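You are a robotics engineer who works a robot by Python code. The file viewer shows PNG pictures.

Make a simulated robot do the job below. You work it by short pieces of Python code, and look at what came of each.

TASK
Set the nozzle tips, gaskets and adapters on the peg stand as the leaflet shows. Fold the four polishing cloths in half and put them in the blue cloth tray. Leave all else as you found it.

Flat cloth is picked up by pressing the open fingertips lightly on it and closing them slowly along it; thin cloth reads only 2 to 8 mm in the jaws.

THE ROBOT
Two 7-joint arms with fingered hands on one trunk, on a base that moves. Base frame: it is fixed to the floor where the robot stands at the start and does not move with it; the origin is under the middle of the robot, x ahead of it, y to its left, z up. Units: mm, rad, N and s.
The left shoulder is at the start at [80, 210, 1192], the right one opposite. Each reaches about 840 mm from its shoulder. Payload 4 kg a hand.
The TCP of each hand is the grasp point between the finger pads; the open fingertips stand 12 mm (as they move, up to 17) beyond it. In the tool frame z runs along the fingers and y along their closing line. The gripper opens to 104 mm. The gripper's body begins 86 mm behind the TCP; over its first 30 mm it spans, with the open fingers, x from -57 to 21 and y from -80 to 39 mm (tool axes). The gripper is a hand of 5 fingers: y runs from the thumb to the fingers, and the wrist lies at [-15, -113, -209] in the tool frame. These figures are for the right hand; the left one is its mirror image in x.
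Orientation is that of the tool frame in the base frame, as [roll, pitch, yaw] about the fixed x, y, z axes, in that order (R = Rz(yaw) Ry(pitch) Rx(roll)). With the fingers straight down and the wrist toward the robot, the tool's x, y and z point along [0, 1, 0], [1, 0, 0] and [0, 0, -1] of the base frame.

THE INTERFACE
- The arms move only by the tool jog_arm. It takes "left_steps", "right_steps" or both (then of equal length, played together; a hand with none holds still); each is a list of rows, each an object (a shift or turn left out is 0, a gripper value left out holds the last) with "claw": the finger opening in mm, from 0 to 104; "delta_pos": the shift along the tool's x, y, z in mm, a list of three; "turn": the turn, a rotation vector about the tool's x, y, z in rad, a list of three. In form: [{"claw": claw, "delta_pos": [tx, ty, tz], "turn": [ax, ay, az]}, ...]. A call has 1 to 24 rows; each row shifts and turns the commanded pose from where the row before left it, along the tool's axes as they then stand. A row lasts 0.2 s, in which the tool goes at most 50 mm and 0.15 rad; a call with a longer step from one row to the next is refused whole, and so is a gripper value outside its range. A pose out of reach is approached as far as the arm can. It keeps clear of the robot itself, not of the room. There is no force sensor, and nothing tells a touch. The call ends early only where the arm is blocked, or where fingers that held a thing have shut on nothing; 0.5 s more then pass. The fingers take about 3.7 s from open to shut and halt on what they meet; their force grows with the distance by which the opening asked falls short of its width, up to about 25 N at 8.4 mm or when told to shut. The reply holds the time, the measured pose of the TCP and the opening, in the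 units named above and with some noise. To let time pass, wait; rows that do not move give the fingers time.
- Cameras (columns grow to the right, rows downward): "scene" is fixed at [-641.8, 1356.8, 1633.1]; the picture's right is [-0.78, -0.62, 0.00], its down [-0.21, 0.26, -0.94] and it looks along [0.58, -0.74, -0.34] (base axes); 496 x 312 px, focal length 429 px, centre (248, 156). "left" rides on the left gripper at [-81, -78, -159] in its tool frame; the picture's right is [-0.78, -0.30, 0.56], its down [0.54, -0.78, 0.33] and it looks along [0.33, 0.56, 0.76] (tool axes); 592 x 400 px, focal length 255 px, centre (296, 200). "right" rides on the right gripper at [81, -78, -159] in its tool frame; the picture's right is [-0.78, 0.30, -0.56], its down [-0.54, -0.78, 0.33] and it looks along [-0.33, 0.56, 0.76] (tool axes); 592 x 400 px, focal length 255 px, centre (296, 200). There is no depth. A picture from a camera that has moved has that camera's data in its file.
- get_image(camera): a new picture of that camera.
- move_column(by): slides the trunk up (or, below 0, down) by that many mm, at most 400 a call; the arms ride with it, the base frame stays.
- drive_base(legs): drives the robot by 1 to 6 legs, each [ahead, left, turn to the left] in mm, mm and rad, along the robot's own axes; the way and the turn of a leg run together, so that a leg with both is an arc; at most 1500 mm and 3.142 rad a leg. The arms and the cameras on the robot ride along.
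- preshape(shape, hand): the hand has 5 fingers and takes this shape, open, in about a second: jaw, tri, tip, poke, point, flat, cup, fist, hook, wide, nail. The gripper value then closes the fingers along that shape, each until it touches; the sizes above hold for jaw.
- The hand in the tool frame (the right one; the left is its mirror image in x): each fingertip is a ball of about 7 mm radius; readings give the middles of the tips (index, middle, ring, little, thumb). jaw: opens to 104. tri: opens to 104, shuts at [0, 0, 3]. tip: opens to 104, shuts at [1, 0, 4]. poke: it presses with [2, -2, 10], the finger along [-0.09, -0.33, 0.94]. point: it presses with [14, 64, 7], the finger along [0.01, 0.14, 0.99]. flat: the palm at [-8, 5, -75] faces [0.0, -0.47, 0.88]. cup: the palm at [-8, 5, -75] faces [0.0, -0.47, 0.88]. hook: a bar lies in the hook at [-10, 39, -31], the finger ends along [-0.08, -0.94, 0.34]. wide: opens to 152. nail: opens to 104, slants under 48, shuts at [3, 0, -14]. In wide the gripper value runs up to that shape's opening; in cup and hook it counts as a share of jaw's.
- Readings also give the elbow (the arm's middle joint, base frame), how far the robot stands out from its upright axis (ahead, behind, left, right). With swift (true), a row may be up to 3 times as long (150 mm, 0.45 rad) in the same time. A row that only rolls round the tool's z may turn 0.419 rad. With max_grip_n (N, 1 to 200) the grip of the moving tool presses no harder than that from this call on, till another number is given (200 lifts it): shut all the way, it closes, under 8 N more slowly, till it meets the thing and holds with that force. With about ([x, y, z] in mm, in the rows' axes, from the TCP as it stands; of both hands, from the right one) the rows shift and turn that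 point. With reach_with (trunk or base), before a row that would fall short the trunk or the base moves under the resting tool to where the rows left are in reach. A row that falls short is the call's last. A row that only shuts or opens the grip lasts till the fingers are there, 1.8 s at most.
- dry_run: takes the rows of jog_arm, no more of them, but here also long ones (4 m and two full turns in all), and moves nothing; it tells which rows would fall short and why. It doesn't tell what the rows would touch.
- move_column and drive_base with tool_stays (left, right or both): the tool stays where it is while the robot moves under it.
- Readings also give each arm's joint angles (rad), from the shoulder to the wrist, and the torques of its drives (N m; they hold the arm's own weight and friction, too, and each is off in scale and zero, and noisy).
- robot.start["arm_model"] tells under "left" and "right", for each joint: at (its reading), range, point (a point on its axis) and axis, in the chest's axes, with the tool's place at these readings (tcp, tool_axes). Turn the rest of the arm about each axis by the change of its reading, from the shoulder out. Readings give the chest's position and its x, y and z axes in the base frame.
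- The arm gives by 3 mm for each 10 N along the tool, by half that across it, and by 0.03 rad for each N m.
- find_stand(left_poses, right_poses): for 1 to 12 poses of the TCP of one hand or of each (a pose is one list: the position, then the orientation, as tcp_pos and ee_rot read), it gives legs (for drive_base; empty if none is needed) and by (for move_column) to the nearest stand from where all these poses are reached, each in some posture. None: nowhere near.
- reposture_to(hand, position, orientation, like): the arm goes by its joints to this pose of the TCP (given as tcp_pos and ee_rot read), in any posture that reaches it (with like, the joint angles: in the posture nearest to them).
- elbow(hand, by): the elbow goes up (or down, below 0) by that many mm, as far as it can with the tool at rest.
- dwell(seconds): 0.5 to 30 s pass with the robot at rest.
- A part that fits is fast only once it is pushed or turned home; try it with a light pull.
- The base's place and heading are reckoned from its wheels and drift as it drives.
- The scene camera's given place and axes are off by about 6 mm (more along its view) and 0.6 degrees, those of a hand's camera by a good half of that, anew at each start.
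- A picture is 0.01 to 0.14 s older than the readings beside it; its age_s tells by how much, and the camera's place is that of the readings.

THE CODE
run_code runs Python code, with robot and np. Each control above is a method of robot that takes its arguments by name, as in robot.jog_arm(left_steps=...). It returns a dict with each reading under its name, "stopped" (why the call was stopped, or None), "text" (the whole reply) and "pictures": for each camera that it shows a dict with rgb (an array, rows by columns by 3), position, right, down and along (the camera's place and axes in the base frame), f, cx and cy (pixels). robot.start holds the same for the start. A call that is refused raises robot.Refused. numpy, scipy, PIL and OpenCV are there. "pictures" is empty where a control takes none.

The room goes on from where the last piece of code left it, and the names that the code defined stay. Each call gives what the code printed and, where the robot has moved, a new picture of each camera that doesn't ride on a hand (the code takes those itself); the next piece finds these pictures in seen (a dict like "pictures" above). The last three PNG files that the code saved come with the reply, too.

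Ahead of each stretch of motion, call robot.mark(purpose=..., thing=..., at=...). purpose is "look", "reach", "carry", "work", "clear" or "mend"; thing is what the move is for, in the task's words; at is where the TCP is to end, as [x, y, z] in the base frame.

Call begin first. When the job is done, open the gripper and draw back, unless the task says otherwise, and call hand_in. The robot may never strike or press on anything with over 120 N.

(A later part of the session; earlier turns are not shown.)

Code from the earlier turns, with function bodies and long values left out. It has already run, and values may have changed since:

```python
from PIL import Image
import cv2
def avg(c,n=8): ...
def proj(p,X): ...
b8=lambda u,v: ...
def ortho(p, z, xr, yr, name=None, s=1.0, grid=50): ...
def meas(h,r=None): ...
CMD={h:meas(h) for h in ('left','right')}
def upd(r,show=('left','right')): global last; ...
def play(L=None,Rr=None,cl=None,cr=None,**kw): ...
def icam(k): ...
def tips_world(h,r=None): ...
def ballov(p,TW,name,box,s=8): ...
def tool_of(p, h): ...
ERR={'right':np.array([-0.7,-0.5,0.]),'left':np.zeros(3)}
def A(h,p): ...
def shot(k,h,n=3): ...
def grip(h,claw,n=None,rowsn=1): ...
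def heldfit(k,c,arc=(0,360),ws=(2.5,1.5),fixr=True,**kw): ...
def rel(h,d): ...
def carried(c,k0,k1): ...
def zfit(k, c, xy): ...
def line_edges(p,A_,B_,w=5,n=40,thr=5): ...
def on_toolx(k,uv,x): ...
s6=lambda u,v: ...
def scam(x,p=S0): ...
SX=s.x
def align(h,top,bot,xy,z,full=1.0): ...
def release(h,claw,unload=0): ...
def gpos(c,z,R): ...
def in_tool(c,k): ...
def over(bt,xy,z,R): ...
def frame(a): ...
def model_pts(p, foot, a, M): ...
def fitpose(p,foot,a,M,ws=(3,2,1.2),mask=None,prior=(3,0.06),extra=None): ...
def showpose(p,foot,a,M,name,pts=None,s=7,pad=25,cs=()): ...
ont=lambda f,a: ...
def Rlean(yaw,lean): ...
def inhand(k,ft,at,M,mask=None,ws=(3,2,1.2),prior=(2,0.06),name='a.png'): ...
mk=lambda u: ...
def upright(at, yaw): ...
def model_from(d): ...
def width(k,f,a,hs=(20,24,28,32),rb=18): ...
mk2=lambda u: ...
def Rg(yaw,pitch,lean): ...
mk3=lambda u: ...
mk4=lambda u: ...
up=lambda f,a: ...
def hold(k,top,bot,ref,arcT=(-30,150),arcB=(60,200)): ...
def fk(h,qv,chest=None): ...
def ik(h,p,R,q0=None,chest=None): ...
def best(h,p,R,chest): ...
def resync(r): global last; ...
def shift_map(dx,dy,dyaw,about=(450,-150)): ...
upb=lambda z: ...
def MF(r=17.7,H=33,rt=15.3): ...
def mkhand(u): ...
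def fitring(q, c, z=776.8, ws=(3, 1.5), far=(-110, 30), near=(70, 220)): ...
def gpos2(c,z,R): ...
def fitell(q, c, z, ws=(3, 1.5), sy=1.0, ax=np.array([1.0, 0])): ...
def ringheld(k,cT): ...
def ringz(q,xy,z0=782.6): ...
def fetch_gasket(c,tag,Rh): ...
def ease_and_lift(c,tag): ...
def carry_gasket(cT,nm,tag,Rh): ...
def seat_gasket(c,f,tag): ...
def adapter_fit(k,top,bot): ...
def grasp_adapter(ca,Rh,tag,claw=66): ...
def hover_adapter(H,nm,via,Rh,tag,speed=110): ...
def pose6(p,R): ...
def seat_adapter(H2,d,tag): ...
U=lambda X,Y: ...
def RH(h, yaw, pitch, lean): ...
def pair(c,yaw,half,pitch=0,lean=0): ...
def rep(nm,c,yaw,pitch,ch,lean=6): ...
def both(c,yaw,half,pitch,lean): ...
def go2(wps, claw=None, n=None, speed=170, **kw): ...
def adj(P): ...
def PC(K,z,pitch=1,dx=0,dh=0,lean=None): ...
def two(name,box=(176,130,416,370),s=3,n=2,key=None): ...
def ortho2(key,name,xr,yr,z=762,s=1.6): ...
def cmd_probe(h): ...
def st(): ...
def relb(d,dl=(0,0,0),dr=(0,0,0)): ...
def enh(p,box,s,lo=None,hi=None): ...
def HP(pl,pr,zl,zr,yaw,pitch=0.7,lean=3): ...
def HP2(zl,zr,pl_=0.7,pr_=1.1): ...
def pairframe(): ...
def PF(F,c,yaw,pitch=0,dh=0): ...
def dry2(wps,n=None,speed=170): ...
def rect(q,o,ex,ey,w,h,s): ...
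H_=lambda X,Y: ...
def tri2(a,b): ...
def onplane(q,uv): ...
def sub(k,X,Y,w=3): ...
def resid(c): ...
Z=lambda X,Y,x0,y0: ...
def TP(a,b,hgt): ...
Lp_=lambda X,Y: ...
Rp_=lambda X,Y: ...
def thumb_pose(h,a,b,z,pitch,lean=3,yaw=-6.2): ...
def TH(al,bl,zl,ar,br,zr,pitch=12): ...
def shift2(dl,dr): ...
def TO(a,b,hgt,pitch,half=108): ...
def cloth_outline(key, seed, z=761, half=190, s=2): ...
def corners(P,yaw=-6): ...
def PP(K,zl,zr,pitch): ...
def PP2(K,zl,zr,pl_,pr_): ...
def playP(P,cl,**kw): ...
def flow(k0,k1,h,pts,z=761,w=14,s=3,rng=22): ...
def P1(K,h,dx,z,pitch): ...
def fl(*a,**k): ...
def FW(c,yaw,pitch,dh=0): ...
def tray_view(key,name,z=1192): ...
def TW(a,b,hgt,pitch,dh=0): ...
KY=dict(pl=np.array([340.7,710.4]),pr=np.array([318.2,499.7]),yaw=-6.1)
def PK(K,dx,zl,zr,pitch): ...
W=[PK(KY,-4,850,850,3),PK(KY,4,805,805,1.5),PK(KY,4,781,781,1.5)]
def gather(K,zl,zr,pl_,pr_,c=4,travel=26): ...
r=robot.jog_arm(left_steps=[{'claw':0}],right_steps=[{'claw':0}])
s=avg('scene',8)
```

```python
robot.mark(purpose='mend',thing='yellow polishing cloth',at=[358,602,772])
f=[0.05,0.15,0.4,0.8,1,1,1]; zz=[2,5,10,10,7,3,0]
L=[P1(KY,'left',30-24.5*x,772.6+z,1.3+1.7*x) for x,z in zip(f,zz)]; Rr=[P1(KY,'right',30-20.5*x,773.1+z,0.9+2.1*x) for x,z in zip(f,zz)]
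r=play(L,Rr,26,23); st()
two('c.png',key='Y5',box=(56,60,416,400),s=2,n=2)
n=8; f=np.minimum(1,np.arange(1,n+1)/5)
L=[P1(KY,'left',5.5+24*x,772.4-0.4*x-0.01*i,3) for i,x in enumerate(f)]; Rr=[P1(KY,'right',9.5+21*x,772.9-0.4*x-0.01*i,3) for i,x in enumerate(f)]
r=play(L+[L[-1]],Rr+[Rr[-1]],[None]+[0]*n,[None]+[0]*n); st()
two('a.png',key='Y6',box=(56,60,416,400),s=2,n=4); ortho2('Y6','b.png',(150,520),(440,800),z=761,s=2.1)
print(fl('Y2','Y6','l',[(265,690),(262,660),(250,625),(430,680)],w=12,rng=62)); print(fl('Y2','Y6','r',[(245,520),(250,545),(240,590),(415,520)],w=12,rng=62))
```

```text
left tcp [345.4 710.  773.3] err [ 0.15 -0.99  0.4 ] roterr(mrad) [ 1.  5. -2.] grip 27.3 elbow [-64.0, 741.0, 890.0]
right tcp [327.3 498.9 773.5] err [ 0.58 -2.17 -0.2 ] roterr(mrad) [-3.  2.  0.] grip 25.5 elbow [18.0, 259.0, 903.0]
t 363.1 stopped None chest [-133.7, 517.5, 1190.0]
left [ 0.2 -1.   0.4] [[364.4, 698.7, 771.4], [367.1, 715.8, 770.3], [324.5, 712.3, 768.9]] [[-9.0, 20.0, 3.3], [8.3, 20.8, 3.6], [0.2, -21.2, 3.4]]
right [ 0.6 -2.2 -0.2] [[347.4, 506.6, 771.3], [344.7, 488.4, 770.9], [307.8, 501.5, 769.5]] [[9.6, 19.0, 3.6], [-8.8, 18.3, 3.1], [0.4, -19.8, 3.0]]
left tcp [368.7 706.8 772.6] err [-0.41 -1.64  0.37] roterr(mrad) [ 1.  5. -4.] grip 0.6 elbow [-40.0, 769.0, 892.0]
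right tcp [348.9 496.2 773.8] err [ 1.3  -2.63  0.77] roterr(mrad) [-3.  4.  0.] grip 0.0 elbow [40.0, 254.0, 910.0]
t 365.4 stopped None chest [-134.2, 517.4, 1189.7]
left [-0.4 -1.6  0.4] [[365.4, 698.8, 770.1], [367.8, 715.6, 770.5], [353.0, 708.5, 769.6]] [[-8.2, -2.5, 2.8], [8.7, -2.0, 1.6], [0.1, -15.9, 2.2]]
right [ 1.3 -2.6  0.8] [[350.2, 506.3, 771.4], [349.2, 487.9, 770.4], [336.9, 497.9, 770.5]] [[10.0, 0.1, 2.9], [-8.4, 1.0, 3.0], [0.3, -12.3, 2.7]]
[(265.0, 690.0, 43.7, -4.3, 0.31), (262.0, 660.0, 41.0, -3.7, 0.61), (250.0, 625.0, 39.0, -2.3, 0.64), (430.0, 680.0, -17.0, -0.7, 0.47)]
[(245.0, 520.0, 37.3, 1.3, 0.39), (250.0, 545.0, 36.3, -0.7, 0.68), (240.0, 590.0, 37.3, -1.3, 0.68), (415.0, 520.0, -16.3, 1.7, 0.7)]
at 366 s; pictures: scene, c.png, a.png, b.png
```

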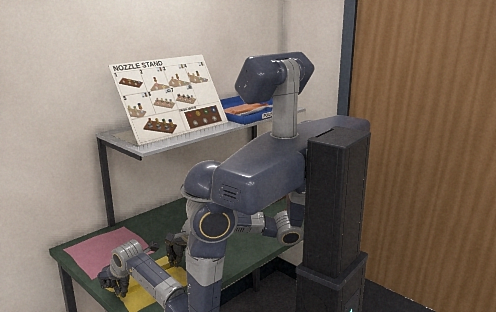

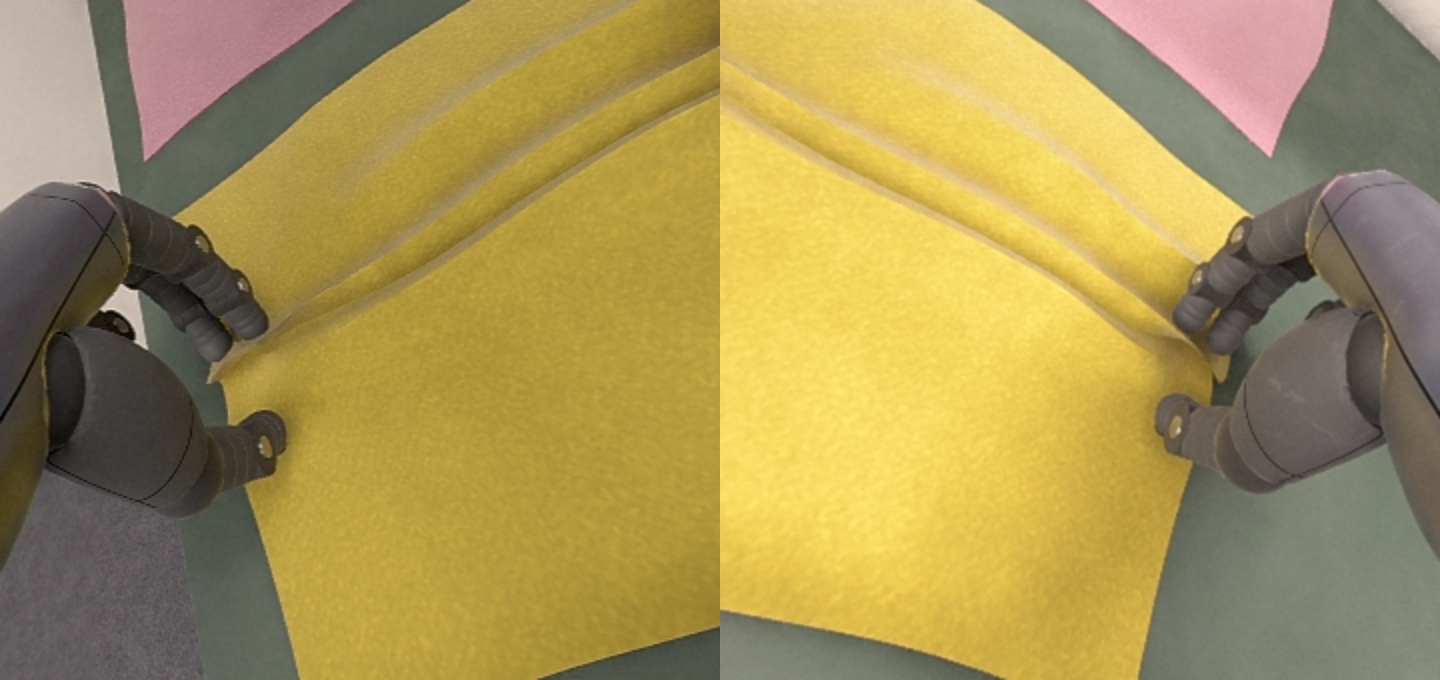

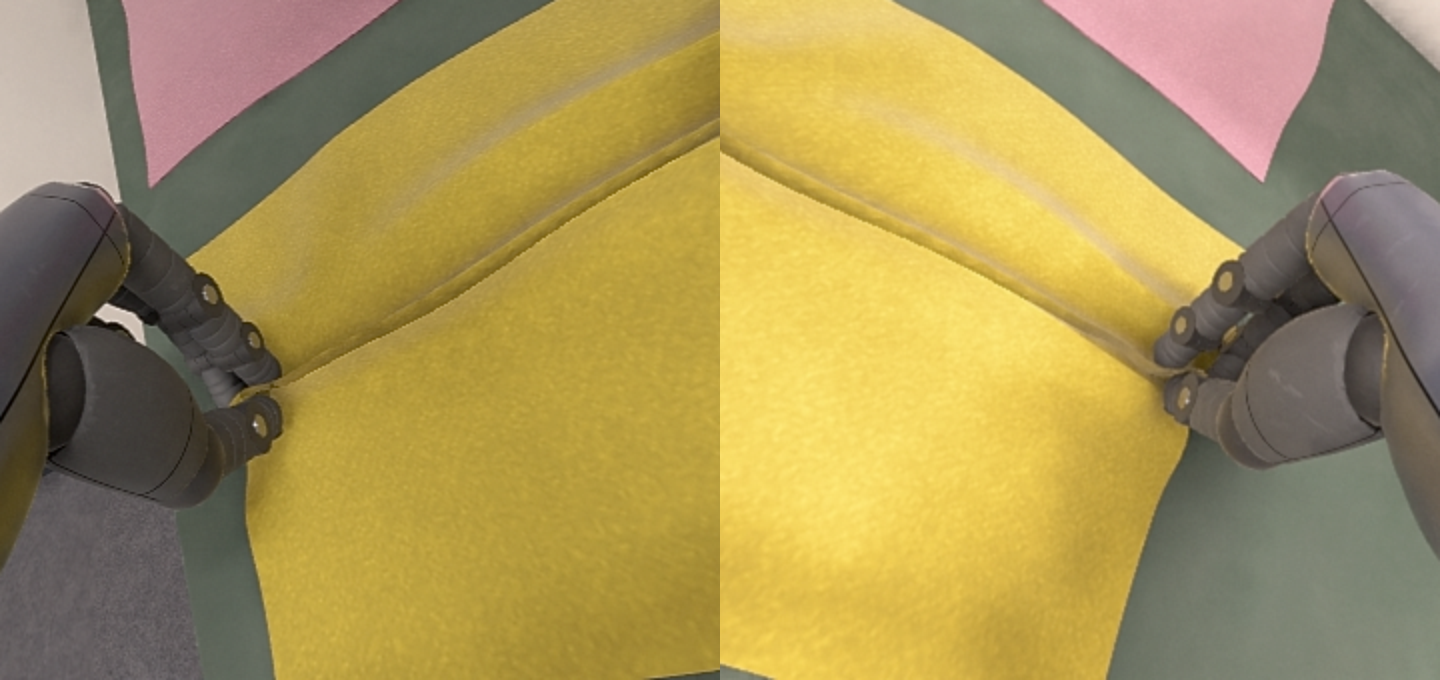

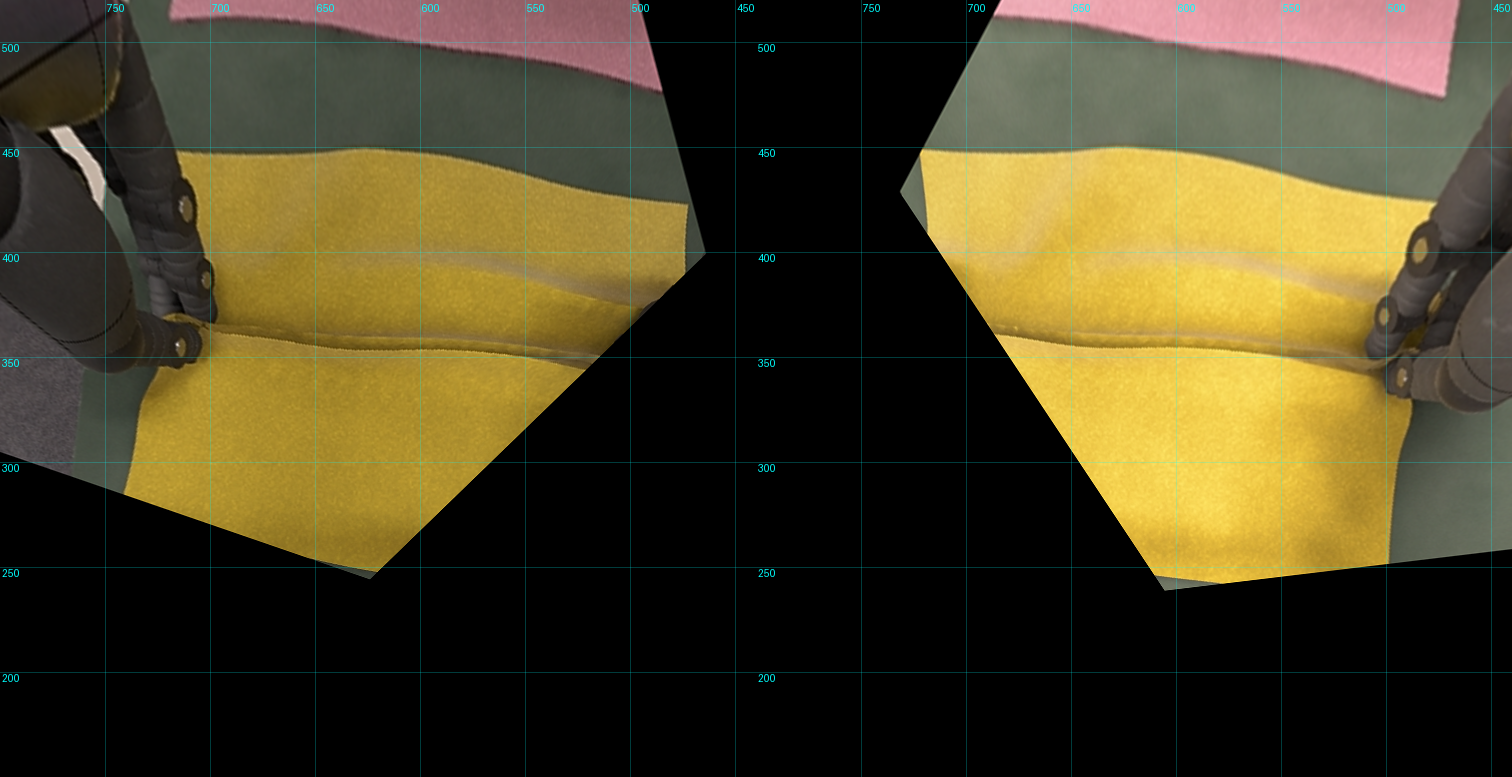

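```python
shot('Y6l','left',14); shot('Y6r','right',14)
def hp(q):
    g=q['rgb'].astype(np.float32).mean(2); return cv2.GaussianBlur(g,(0,0),0.6)-cv2.GaussianBlur(g,(0,0),2.5)
def profile(key,y,xs,zs,wx=3,wy=12,yaw=-6):
    ql,qr=icam(key+'l'),icam(key+'r'); gl,gr=hp(ql),hp(qr); out=[]
    DX,DY=np.meshgrid(np.arange(-wx,wx+.1,0.75),np.arange(-wy,wy+.1,0.75))
    for x in xs:
        sc_=[]
        for z in zs:
            Wd=np.stack([x+DX-DY*np.sin(np.radians(yaw)),y+DY,np.full_like(DX,z)],-1)
            v=[]
            for q,g in ((ql,gl),(qr,gr)):
                uv=proj(q,Wd).astype(np.float32); a=cv2.remap(g,uv[...,0],uv[...,1],cv2.INTER_CUBIC); a=a-a.mean(0,keepdims=True); v.append(a/(np.linalg.norm(a)+1e-6))
            sc_.append((v[0]*v[1]).sum())
        out.append((int(x),float(zs[int(np.argmax(sc_))]),round(float(max(sc_)),2)))
    return out
for y in (520,545,600,670): print(y,profile('Y6',y,np.arange(330,436,6),np.arange(757,792,1.)))
```

```text
520 [(330, 757.0, 0.02), (336, 771.0, 0.42), (342, 759.0, 0.54), (348, 757.0, 0.56), (354, 757.0, 0.27), (360, 763.0, 0.51), (366, 766.0, 0.22), (372, 758.0, 0.28), (378, 767.0, 0.46), (384, 764.0, 0.4), (390, 762.0, 0.64), (396, 762.0, 0.78), (402, 762.0, 0.79), (408, 761.0, 0.77), (414, 761.0, 0.77), (420, 776.0, 0.8), (426, 760.0, 0.88), (432, 765.0, 0.91)]
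545 [(330, 763.0, 0.69), (336, 769.0, 0.52), (342, 769.0, 0.85), (348, 767.0, 0.83), (354, 757.0, 0.7), (360, 762.0, 0.8), (366, 763.0, 0.66), (372, 768.0, 0.48), (378, 771.0, 0.43), (384, 763.0, 0.29), (390, 763.0, 0.68), (396, 762.0, 0.66), (402, 761.0, 0.7), (408, 761.0, 0.77), (414, 761.0, 0.8), (420, 770.0, 0.76), (426, 764.0, 0.81), (432, 761.0, 0.92)]
600 [(330, 761.0, 0.88), (336, 763.0, 0.77), (342, 784.0, 0.87), (348, 779.0, 0.82), (354, 771.0, 0.58), (360, 759.0, 0.42), (366, 762.0, 0.83), (372, 763.0, 0.82), (378, 766.0, 0.78), (384, 769.0, 0.75), (390, 768.0, 0.54), (396, 765.0, 0.47), (402, 762.0, 0.72), (408, 761.0, 0.79), (414, 761.0, 0.83), (420, 761.0, 0.79), (426, 762.0, 0.83), (432, 762.0, 0.81)]
670 [(330, 762.0, 0.6), (336, 762.0, 0.54), (342, 763.0, 0.65), (348, 767.0, 0.43), (354, 764.0, 0.71), (360, 759.0, 0.67), (366, 763.0, 0.52), (372, 763.0, 0.72), (378, 765.0, 0.74), (384, 766.0, 0.6), (390, 766.0, 0.71), (396, 765.0, 0.64), (402, 765.0, 0.49), (408, 763.0, 0.41), (414, 790.0, 0.92), (420, 788.0, 0.94), (426, 784.0, 0.95), (432, 778.0, 0.97)]
at 366 s; pictures: none, as the robot has not moved
```

```python
for k in ('Y4','Y5','Y6'):
    print(k,fl('Y2',k,'r',[(245,520),(250,545),(265,520),(280,525),(295,530)],w=10,rng=62))
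    print(k,fl('Y2',k,'l',[(265,690),(285,690),(300,685)],w=10,rng=62))
ortho2('Y5','b.png',(150,520),(440,800),z=761,s=2.1)
```

```text
Y4 [(245.0, 520.0, -47.7, -2.3, 0.61), (250.0, 545.0, 26.7, -4.7, 0.64), (265.0, 520.0, 28.0, -3.7, 0.6), (280.0, 525.0, 27.3, -3.3, 0.67), (295.0, 530.0, -21.0, 3.7, 0.25)]
Y4 [(265.0, 690.0, 20.0, -5.3, 0.84), (285.0, 690.0, 19.7, -4.3, 0.76), (300.0, 685.0, 19.7, -3.3, 0.63)]
Y5 [(245.0, 520.0, 28.3, -4.3, 0.57), (250.0, 545.0, 26.3, -4.3, 0.66), (265.0, 520.0, 28.0, -3.3, 0.61), (280.0, 525.0, 27.0, -3.3, 0.71), (295.0, 530.0, -0.7, -4.0, 0.26)]
Y5 [(265.0, 690.0, 20.3, -5.7, 0.83), (285.0, 690.0, 20.0, -4.7, 0.73), (300.0, 685.0, 20.0, -4.0, 0.62)]
Y6 [(245.0, 520.0, -24.3, 3.3, 0.52), (250.0, 545.0, -51.7, 6.0, 0.95), (265.0, 520.0, -41.0, 1.3, 0.52), (280.0, 525.0, -54.0, 7.3, 0.33), (295.0, 530.0, 36.3, -5.7, 0.34)]
Y6 [(265.0, 690.0, -21.3, 2.7, 0.58), (285.0, 690.0, -41.7, -5.3, 0.53), (300.0, 685.0, -58.3, 3.3, 0.59)]
at 366 s; pictures: b.png
```

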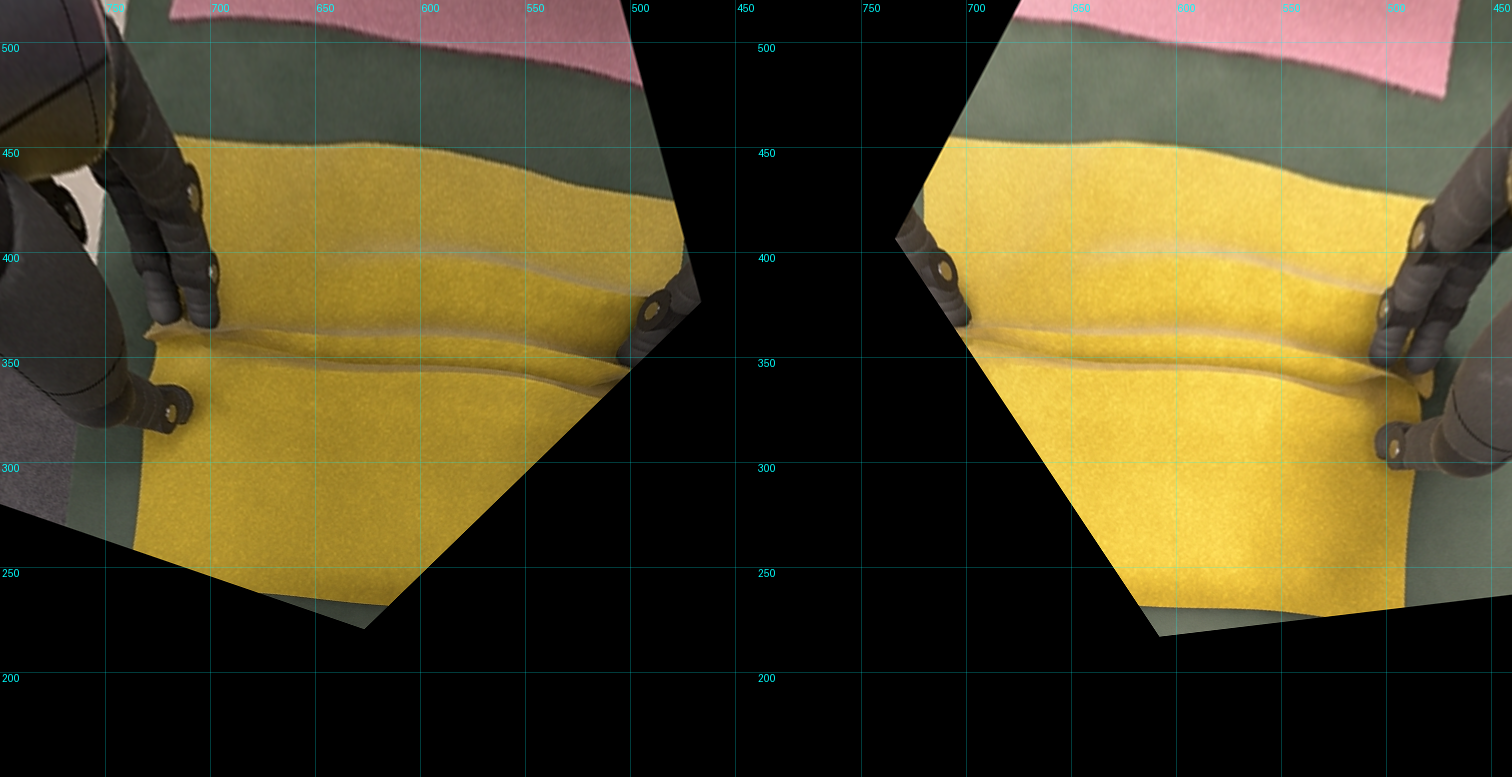

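```python
robot.mark(purpose='mend',thing='yellow polishing cloth',at=[349,497,773])
f=[0.05,0.15,0.4,0.8,1,1,1]; zz=[2,5,9,9,6,2.5,0]
Rr=[P1(KY,'right',30.5-16*x,772.7+z,3+3*x) for x,z in zip(f,zz)]
Rr+=[P1(KY,'right',14.5+22*x,772.7-0.01*i,6) for i,x in enumerate([0.15,0.42,0.72,0.93,1])]
r=play(None,Rr,None,23); st()
two('c.png',key='Y7',box=(56,60,416,400),s=2,n=2)
Rr=[P1(KY,'right',36.5-5*x,772.7-0.01*i,6-2*x) for i,x in enumerate([0.2,0.5,0.8,1,1])]
r=play(None,Rr+[Rr[-1]],None,0); st()
two('a.png',key='Y8',box=(56,60,416,400),s=2,n=4); ortho2('Y8','b.png',(150,520),(440,800),z=761,s=2.1)
```

```text
right tcp [353.5 496.5 773.8] err [-0.07 -1.7   0.54] roterr(mrad) [-2.  5. -1.] grip 23.8 elbow [33.0, 256.0, 907.0]
t 368.6 stopped None chest [-134.3, 517.5, 1189.7]
left [-0.5 -1.4  0.8] [[367.3, 699.4, 770.8], [366.4, 716.7, 770.0], [353.3, 708.6, 769.0]] [[-7.6, -0.6, 2.6], [9.5, -3.4, 2.3], [0.1, -15.6, 3.2]]
right [-0.1 -1.7  0.5] [[373.3, 503.9, 772.0], [372.4, 485.2, 771.4], [337.4, 498.4, 769.7]] [[9.3, 18.6, 4.1], [-9.4, 19.7, 3.9], [0.1, -16.5, 2.5]]
right tcp [350.  497.1 774.5] err [ 1.4  -1.63  1.24] roterr(mrad) [ 1. -4. -0.] grip 0.0 elbow [34.0, 256.0, 908.0]
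t 370.6 stopped None chest [-134.1, 517.7, 1189.7]
left [-0.5 -1.4  0.8] [[367.3, 699.4, 770.8], [366.4, 716.7, 770.0], [353.3, 708.6, 769.0]] [[-7.6, -0.6, 2.6], [9.5, -3.4, 2.3], [0.1, -15.6, 3.2]]
right [ 1.4 -1.6  1.2] [[350.4, 506.7, 771.4], [350.7, 488.4, 771.2], [344.5, 497.7, 770.5]] [[9.4, -0.9, 3.6], [-8.7, 1.4, 2.9], [-0.2, -5.8, 3.6]]
at 371 s; pictures: scene, c.png, a.png, b.png
```

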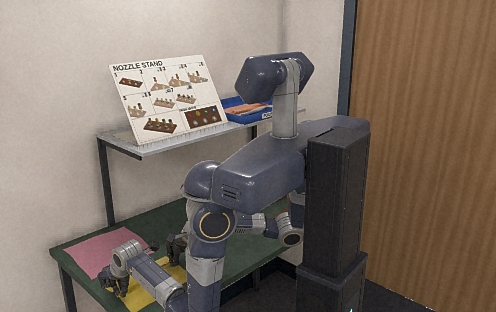

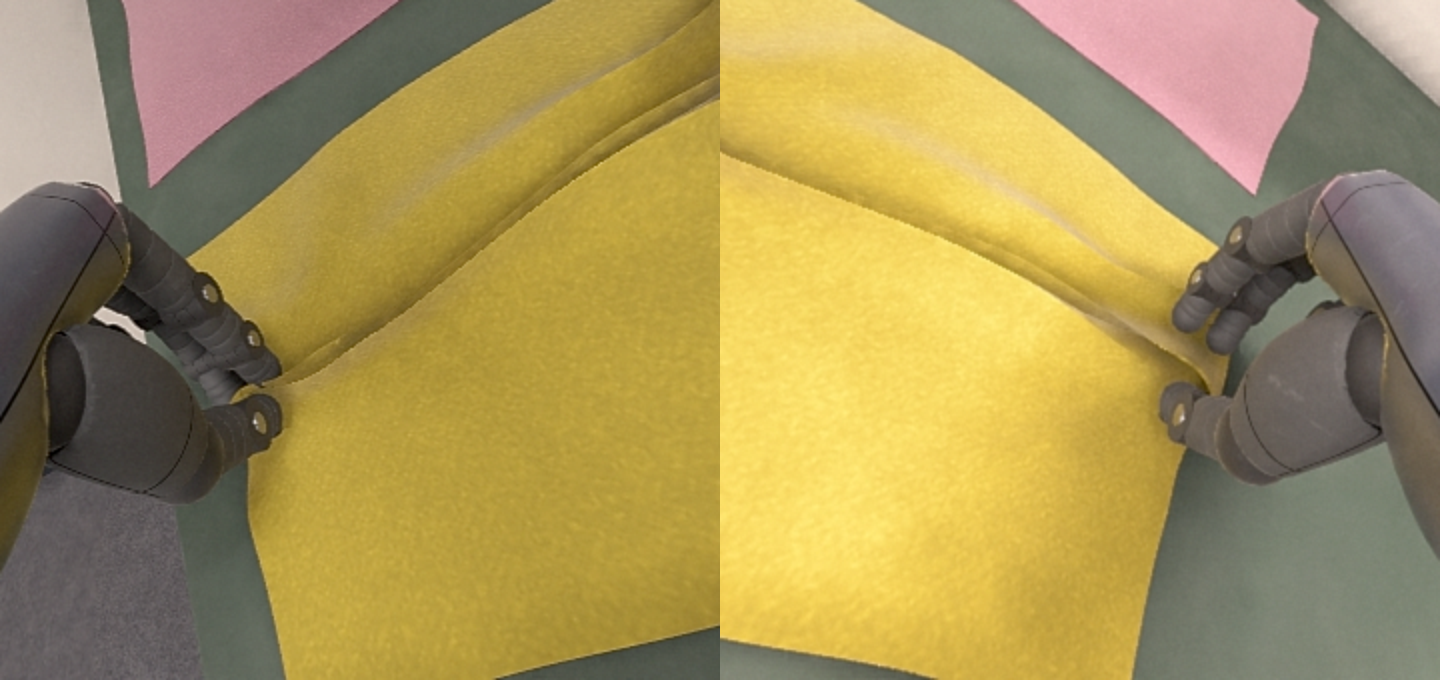

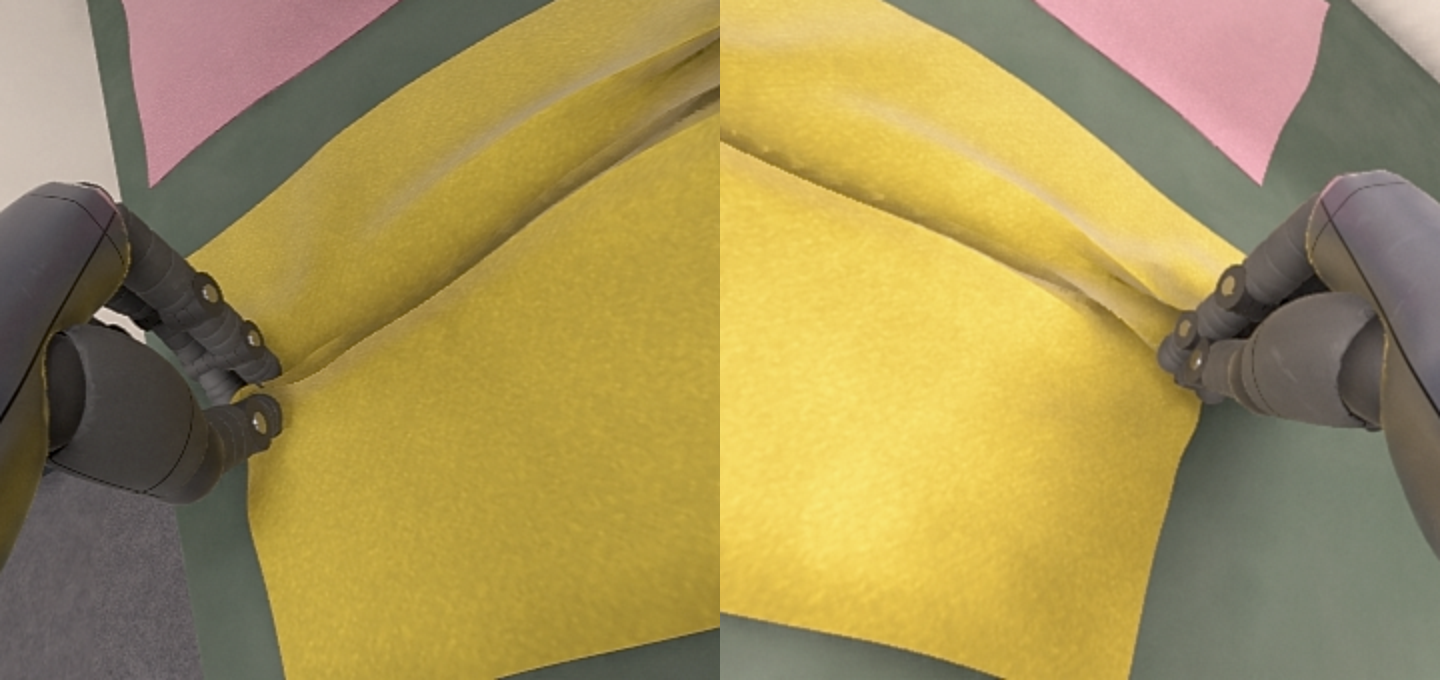

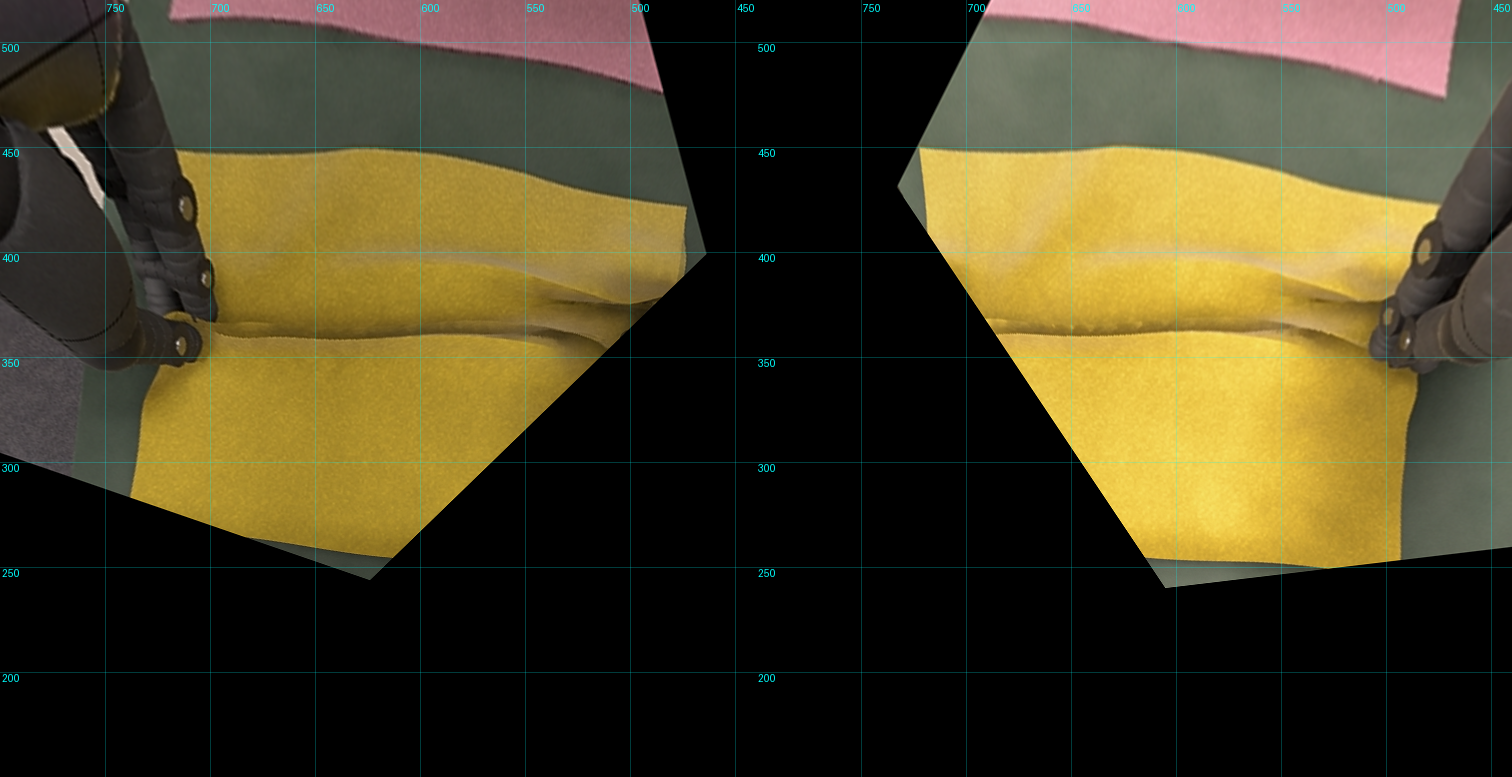

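```python
robot.mark(purpose='work',thing='yellow polishing cloth',at=[355,602,803])
r=go2([relb(np.array([-1,0,30.]))],n=4); st()
if r['stopped']:
    for h in ('left','right'): CMD[h]=(cmd_probe(h)+[0.3,0.3,0.3],meas(h)[1])
two('a.png',key='Y9',box=(56,60,416,400),s=2,n=3)
p=avg('right',6); enh(p,(200,150,360,310),6,0,255).save('b.png')
s=avg('scene',8); Image.fromarray((255*(s['rgb']/255.)**0.75).astype(np.uint8)).crop((90,215,210,312)).resize((1200,970),Image.LANCZOS).save('c.png')
```

```text
left tcp [368.8 707.5 801.8] err [ 0.69 -0.94 -0.43] roterr(mrad) [ 0.  2. -2.] grip 0.0 elbow [-32.0, 777.0, 895.0]
right tcp [348.4 496.8 802.8] err [ 0.8  -1.93 -0.46] roterr(mrad) [2. 0. 0.] grip 0.0 elbow [46.0, 253.0, 913.0]
t 372.7 stopped None chest [-133.0, 517.6, 1190.2]
left [ 0.7 -0.9 -0.4] [[367.5, 699.9, 799.6], [367.9, 715.9, 798.4], [353.5, 709.1, 797.8]] [[-7.6, -0.6, 2.6], [8.4, -2.0, 2.9], [0.1, -15.6, 3.2]]
right [ 0.8 -1.9 -0.5] [[354.1, 506.7, 798.1], [346.4, 487.7, 799.9], [349.0, 498.4, 802.4]] [[10.2, 4.3, 5.6], [-9.4, -1.2, 2.3], [1.6, 0.4, 0.5]]
at 373 s; pictures: scene, a.png, b.png, c.png
```

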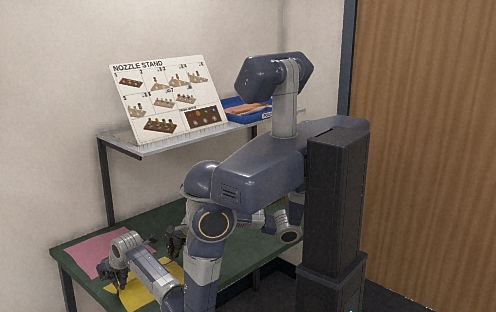

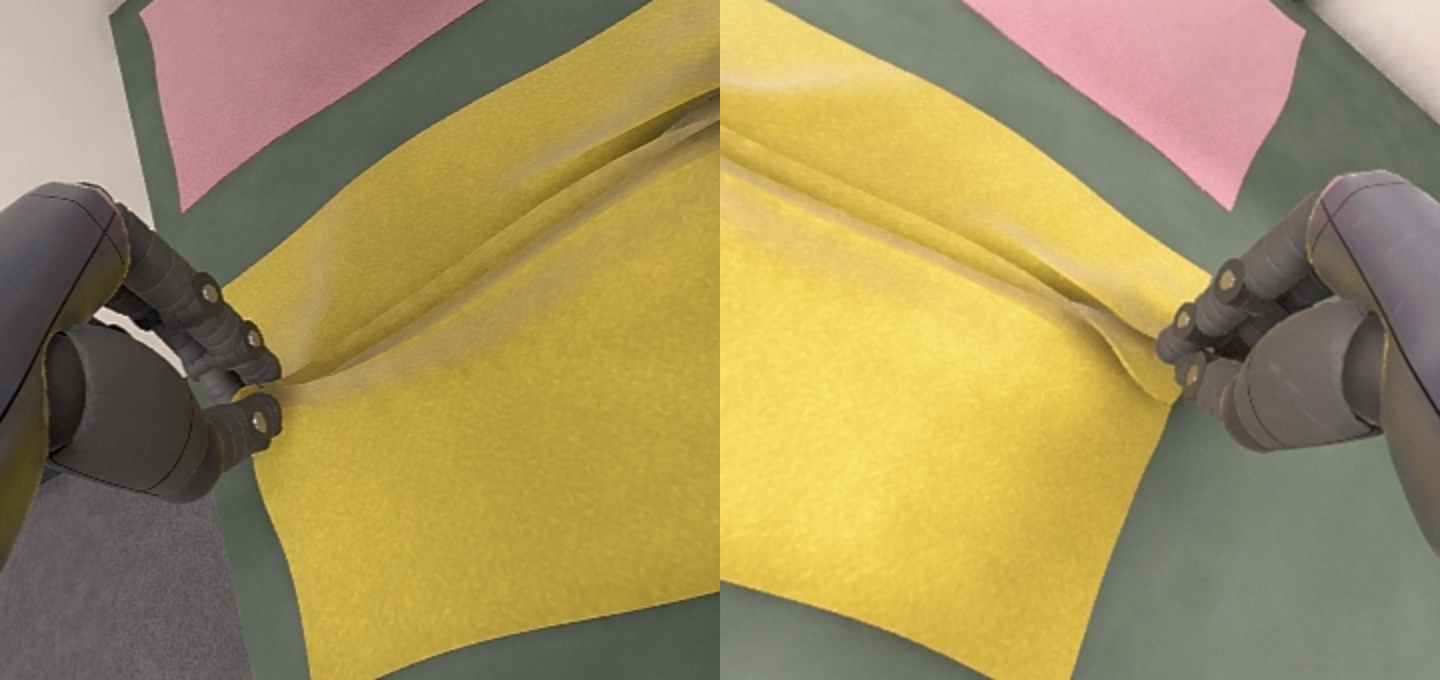

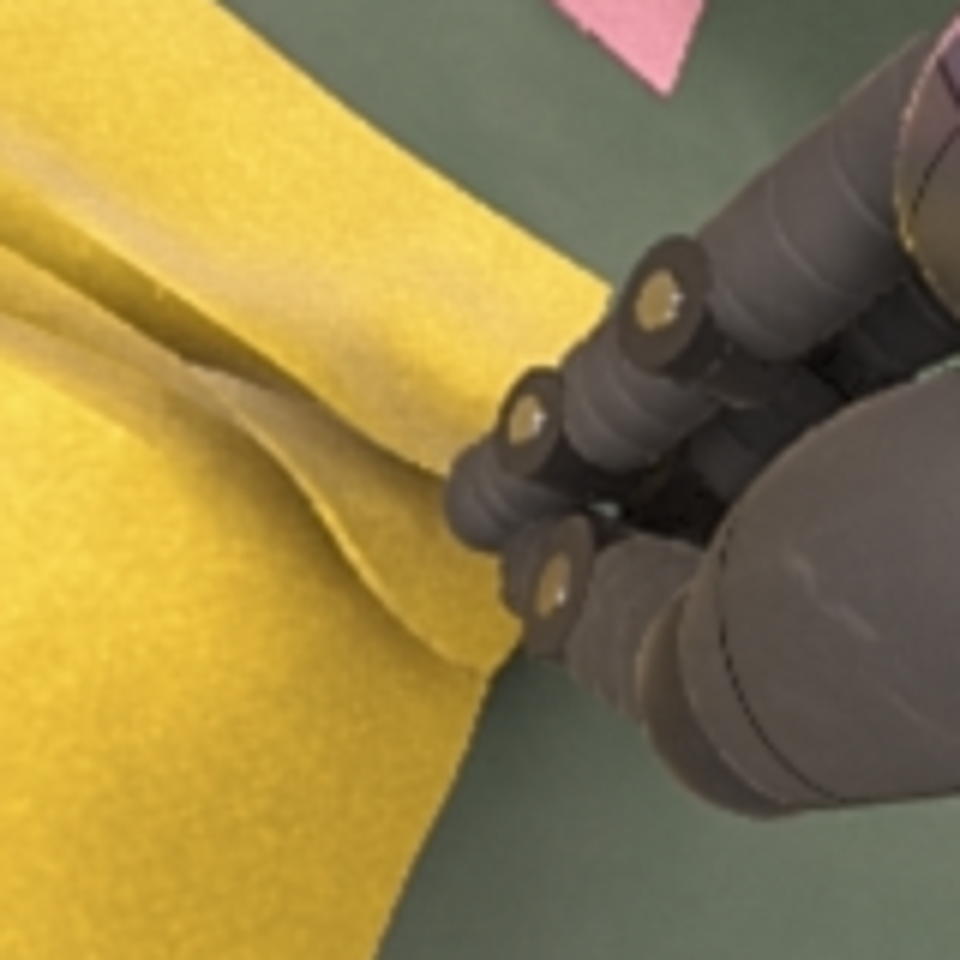

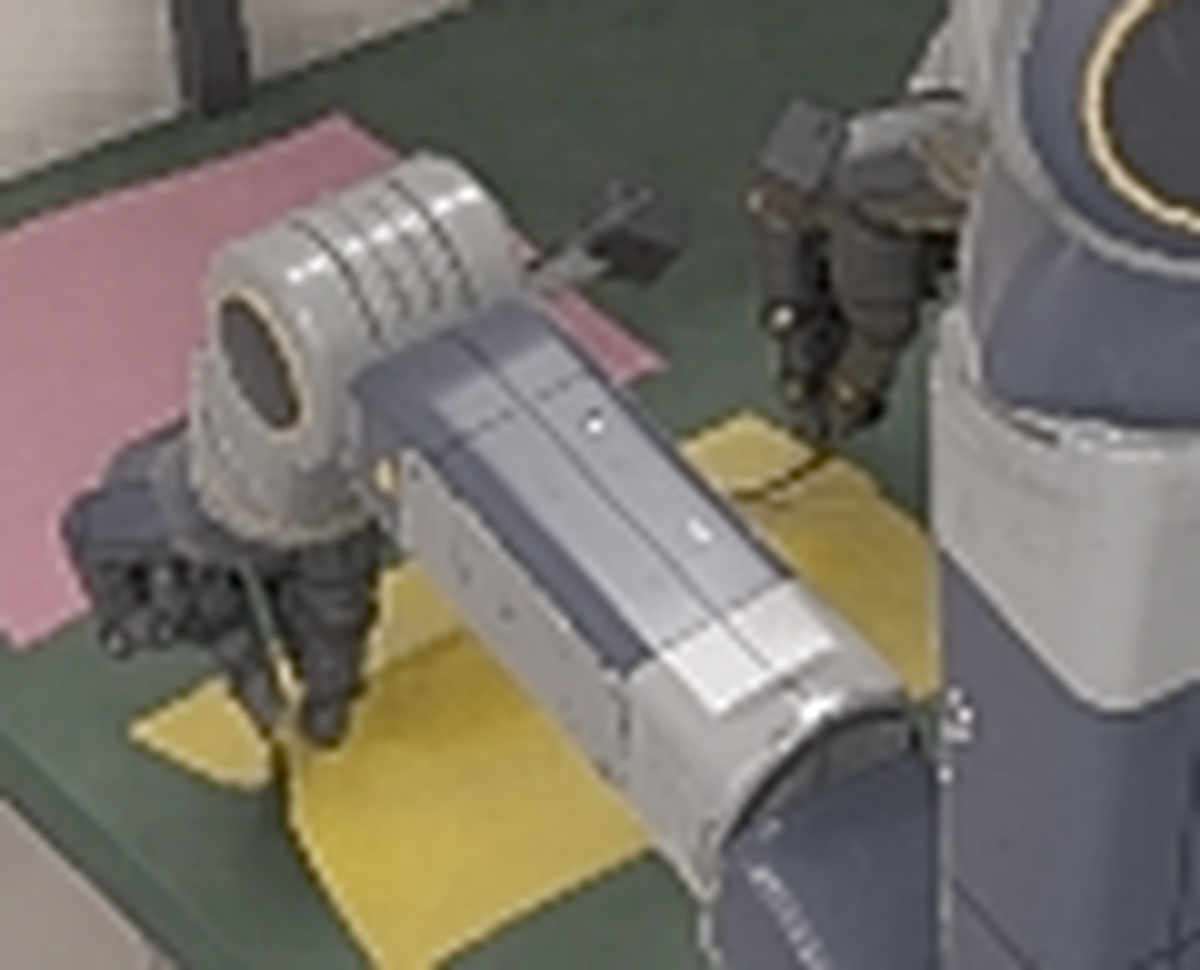

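```python
shot('Y9l','left',12); shot('Y9r','right',12)
ortho2('Y9','b.png',(220,460),(450,640),z=766,s=4)
for y in (510,530,560): print(y,profile('Y9',y,np.arange(306,410,6),np.arange(757,792,1.),wy=8))
```

```text
510 [(306, 757.0, 0.0), (312, 757.0, 0.0), (318, 757.0, 0.0), (324, 757.0, 0.0), (330, 757.0, 0.0), (336, 765.0, 0.13), (342, 779.0, 0.24), (348, 772.0, 0.72), (354, 773.0, 0.93), (360, 784.0, 0.65), (366, 770.0, 0.73), (372, 791.0, 0.58), (378, 791.0, 0.56), (384, 788.0, 0.57), (390, 768.0, 0.57), (396, 767.0, 0.75), (402, 766.0, 0.68), (408, 764.0, 0.54)]
530 [(306, 757.0, 0.0), (312, 757.0, 0.0), (318, 763.0, 0.23), (324, 762.0, 0.37), (330, 764.0, 0.64), (336, 767.0, 0.8), (342, 771.0, 0.6), (348, 779.0, 0.78), (354, 777.0, 0.94), (360, 776.0, 0.92), (366, 779.0, 0.81), (372, 776.0, 0.92), (378, 770.0, 0.88), (384, 761.0, 0.9), (390, 771.0, 0.24), (396, 765.0, 0.39), (402, 763.0, 0.68), (408, 762.0, 0.79)]
560 [(306, 761.0, 0.86), (312, 761.0, 0.89), (318, 761.0, 0.91), (324, 761.0, 0.8), (330, 763.0, 0.71), (336, 765.0, 0.72), (342, 772.0, 0.65), (348, 782.0, 0.56), (354, 783.0, 0.56), (360, 787.0, 0.68), (366, 783.0, 0.83), (372, 776.0, 0.75), (378, 779.0, 0.69), (384, 770.0, 0.67), (390, 762.0, 0.62), (396, 763.0, 0.64), (402, 762.0, 0.8), (408, 761.0, 0.81)]
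at 373 s; pictures: b.png
```

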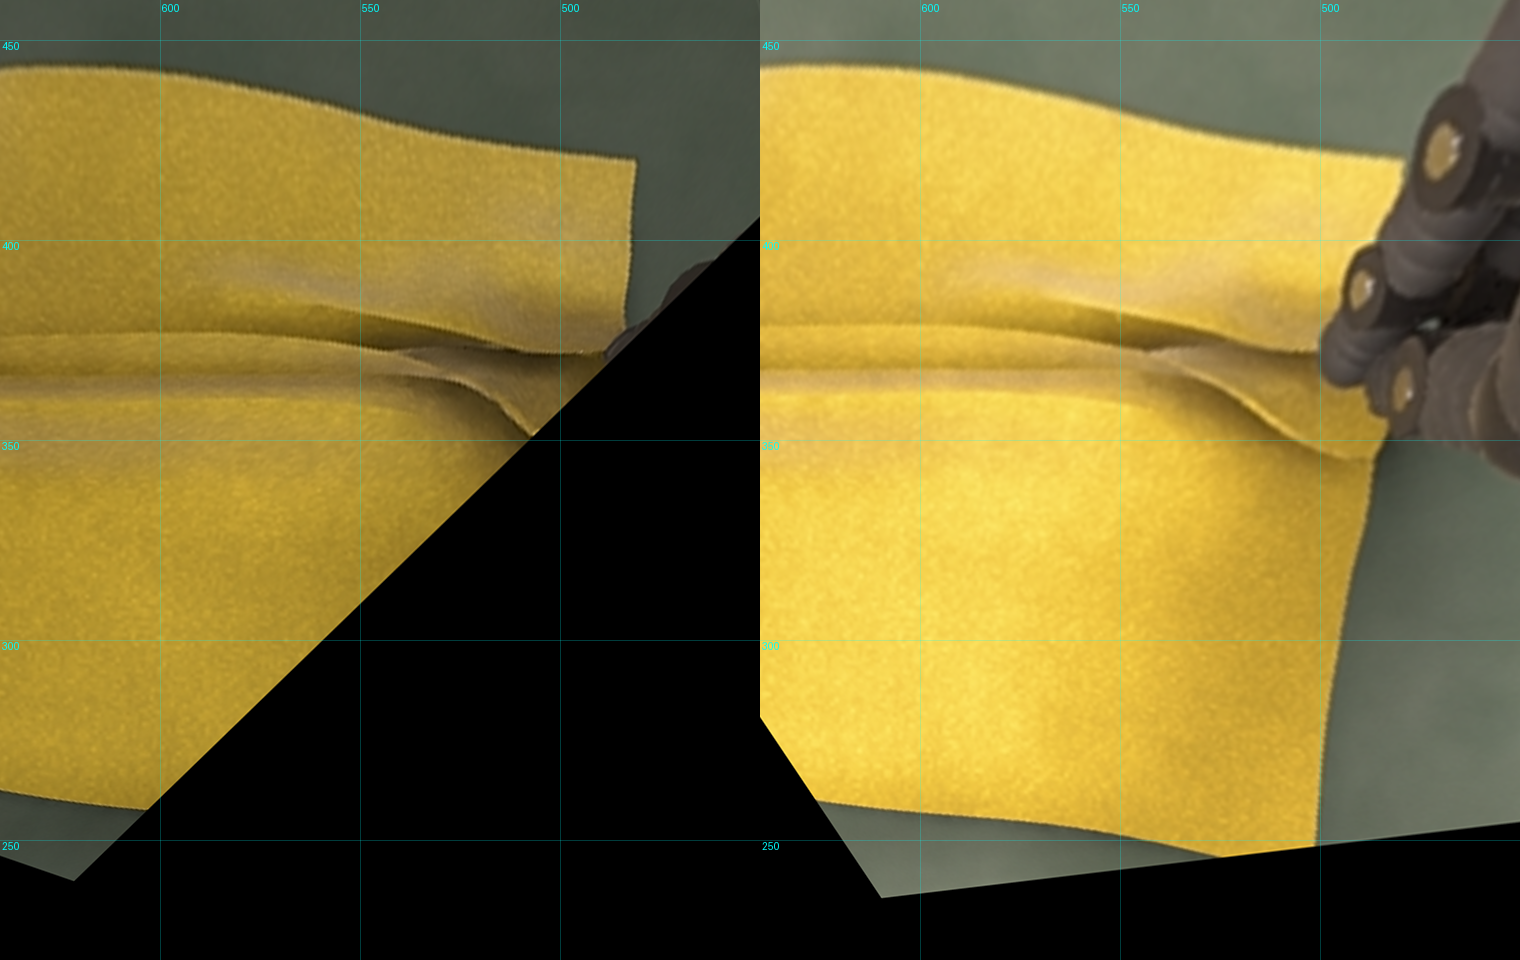

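```python
robot.mark(purpose='mend',thing='yellow polishing cloth',at=[362,507,773])
def RP(x,y,z,pitch,lean=5): return (A('right',[x,y,z]),RH('right',-6,pitch,lean))
Rr=[RP(348,498,801,4,3.5),RP(347,501,798,4.5,4),RP(346,505,794,5,4.6),RP(345,508,789,5),RP(344.5,509,783,5),RP(344.5,509,777,5),RP(344.5,509,773.6,5),RP(344.5,509,773.0,5)]
r=play(None,Rr,None,26); st()
two('c.png',key='Y10',box=(116,120,416,360),s=2.5,n=2)
f=[0.12,0.34,0.58,0.8,0.95,1,1]
Rr=[RP(344.5+18.5*x,509-1.9*x,772.9-0.5*x-0.01*i,5-1.5*x) for i,x in enumerate(f)]
r=play(None,Rr+[Rr[-1]],None,[None]+[0]*7,max_grip_n=12); st()
two('a.png',key='Y11',box=(116,120,416,360),s=2.5,n=3); ortho2('Y11','b.png',(220,460),(450,640),z=762,s=4)
```

```text
right tcp [344.2 509.3 774.3] err [ 0.62 -2.07  0.7 ] roterr(mrad) [-4. -3. -4.] grip 27.5 elbow [29.0, 258.0, 906.0]
t 374.8 stopped None chest [-133.5, 517.7, 1190.3]
left [ 0.5 -1.3 -0.2] [[367.3, 699.5, 799.8], [367.7, 715.5, 798.6], [353.3, 708.7, 798.0]] [[-7.6, -0.6, 2.6], [8.4, -2.0, 2.9], [0.1, -15.6, 3.2]]
right [ 0.6 -2.1  0.7] [[364.7, 515.1, 773.4], [364.0, 498.6, 771.9], [323.2, 512.2, 769.7]] [[7.7, 19.6, 3.3], [-8.8, 20.5, 3.5], [0.4, -21.5, 2.7]]
right tcp [363.5 507.9 774.8] err [ 1.42 -1.57  1.86] roterr(mrad) [-0. -0.  4.] grip 4.1 elbow [51.0, 256.0, 914.0]
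t 377.0 stopped None chest [-133.6, 517.7, 1190.2]
left [ 0.6 -1.2 -0.3] [[367.4, 699.6, 799.7], [367.8, 715.6, 798.5], [353.4, 708.8, 797.9]] [[-7.6, -0.6, 2.6], [8.4, -2.0, 2.9], [0.1, -15.6, 3.2]]
right [ 1.4 -1.6  1.9] [[365.5, 517.3, 771.9], [364.1, 499.2, 769.8], [338.9, 510.4, 769.5]] [[9.3, 0.9, 3.8], [-9.0, 1.2, 4.3], [-0.3, -25.0, 3.8]]
at 377 s; pictures: scene, c.png, a.png, b.png
```

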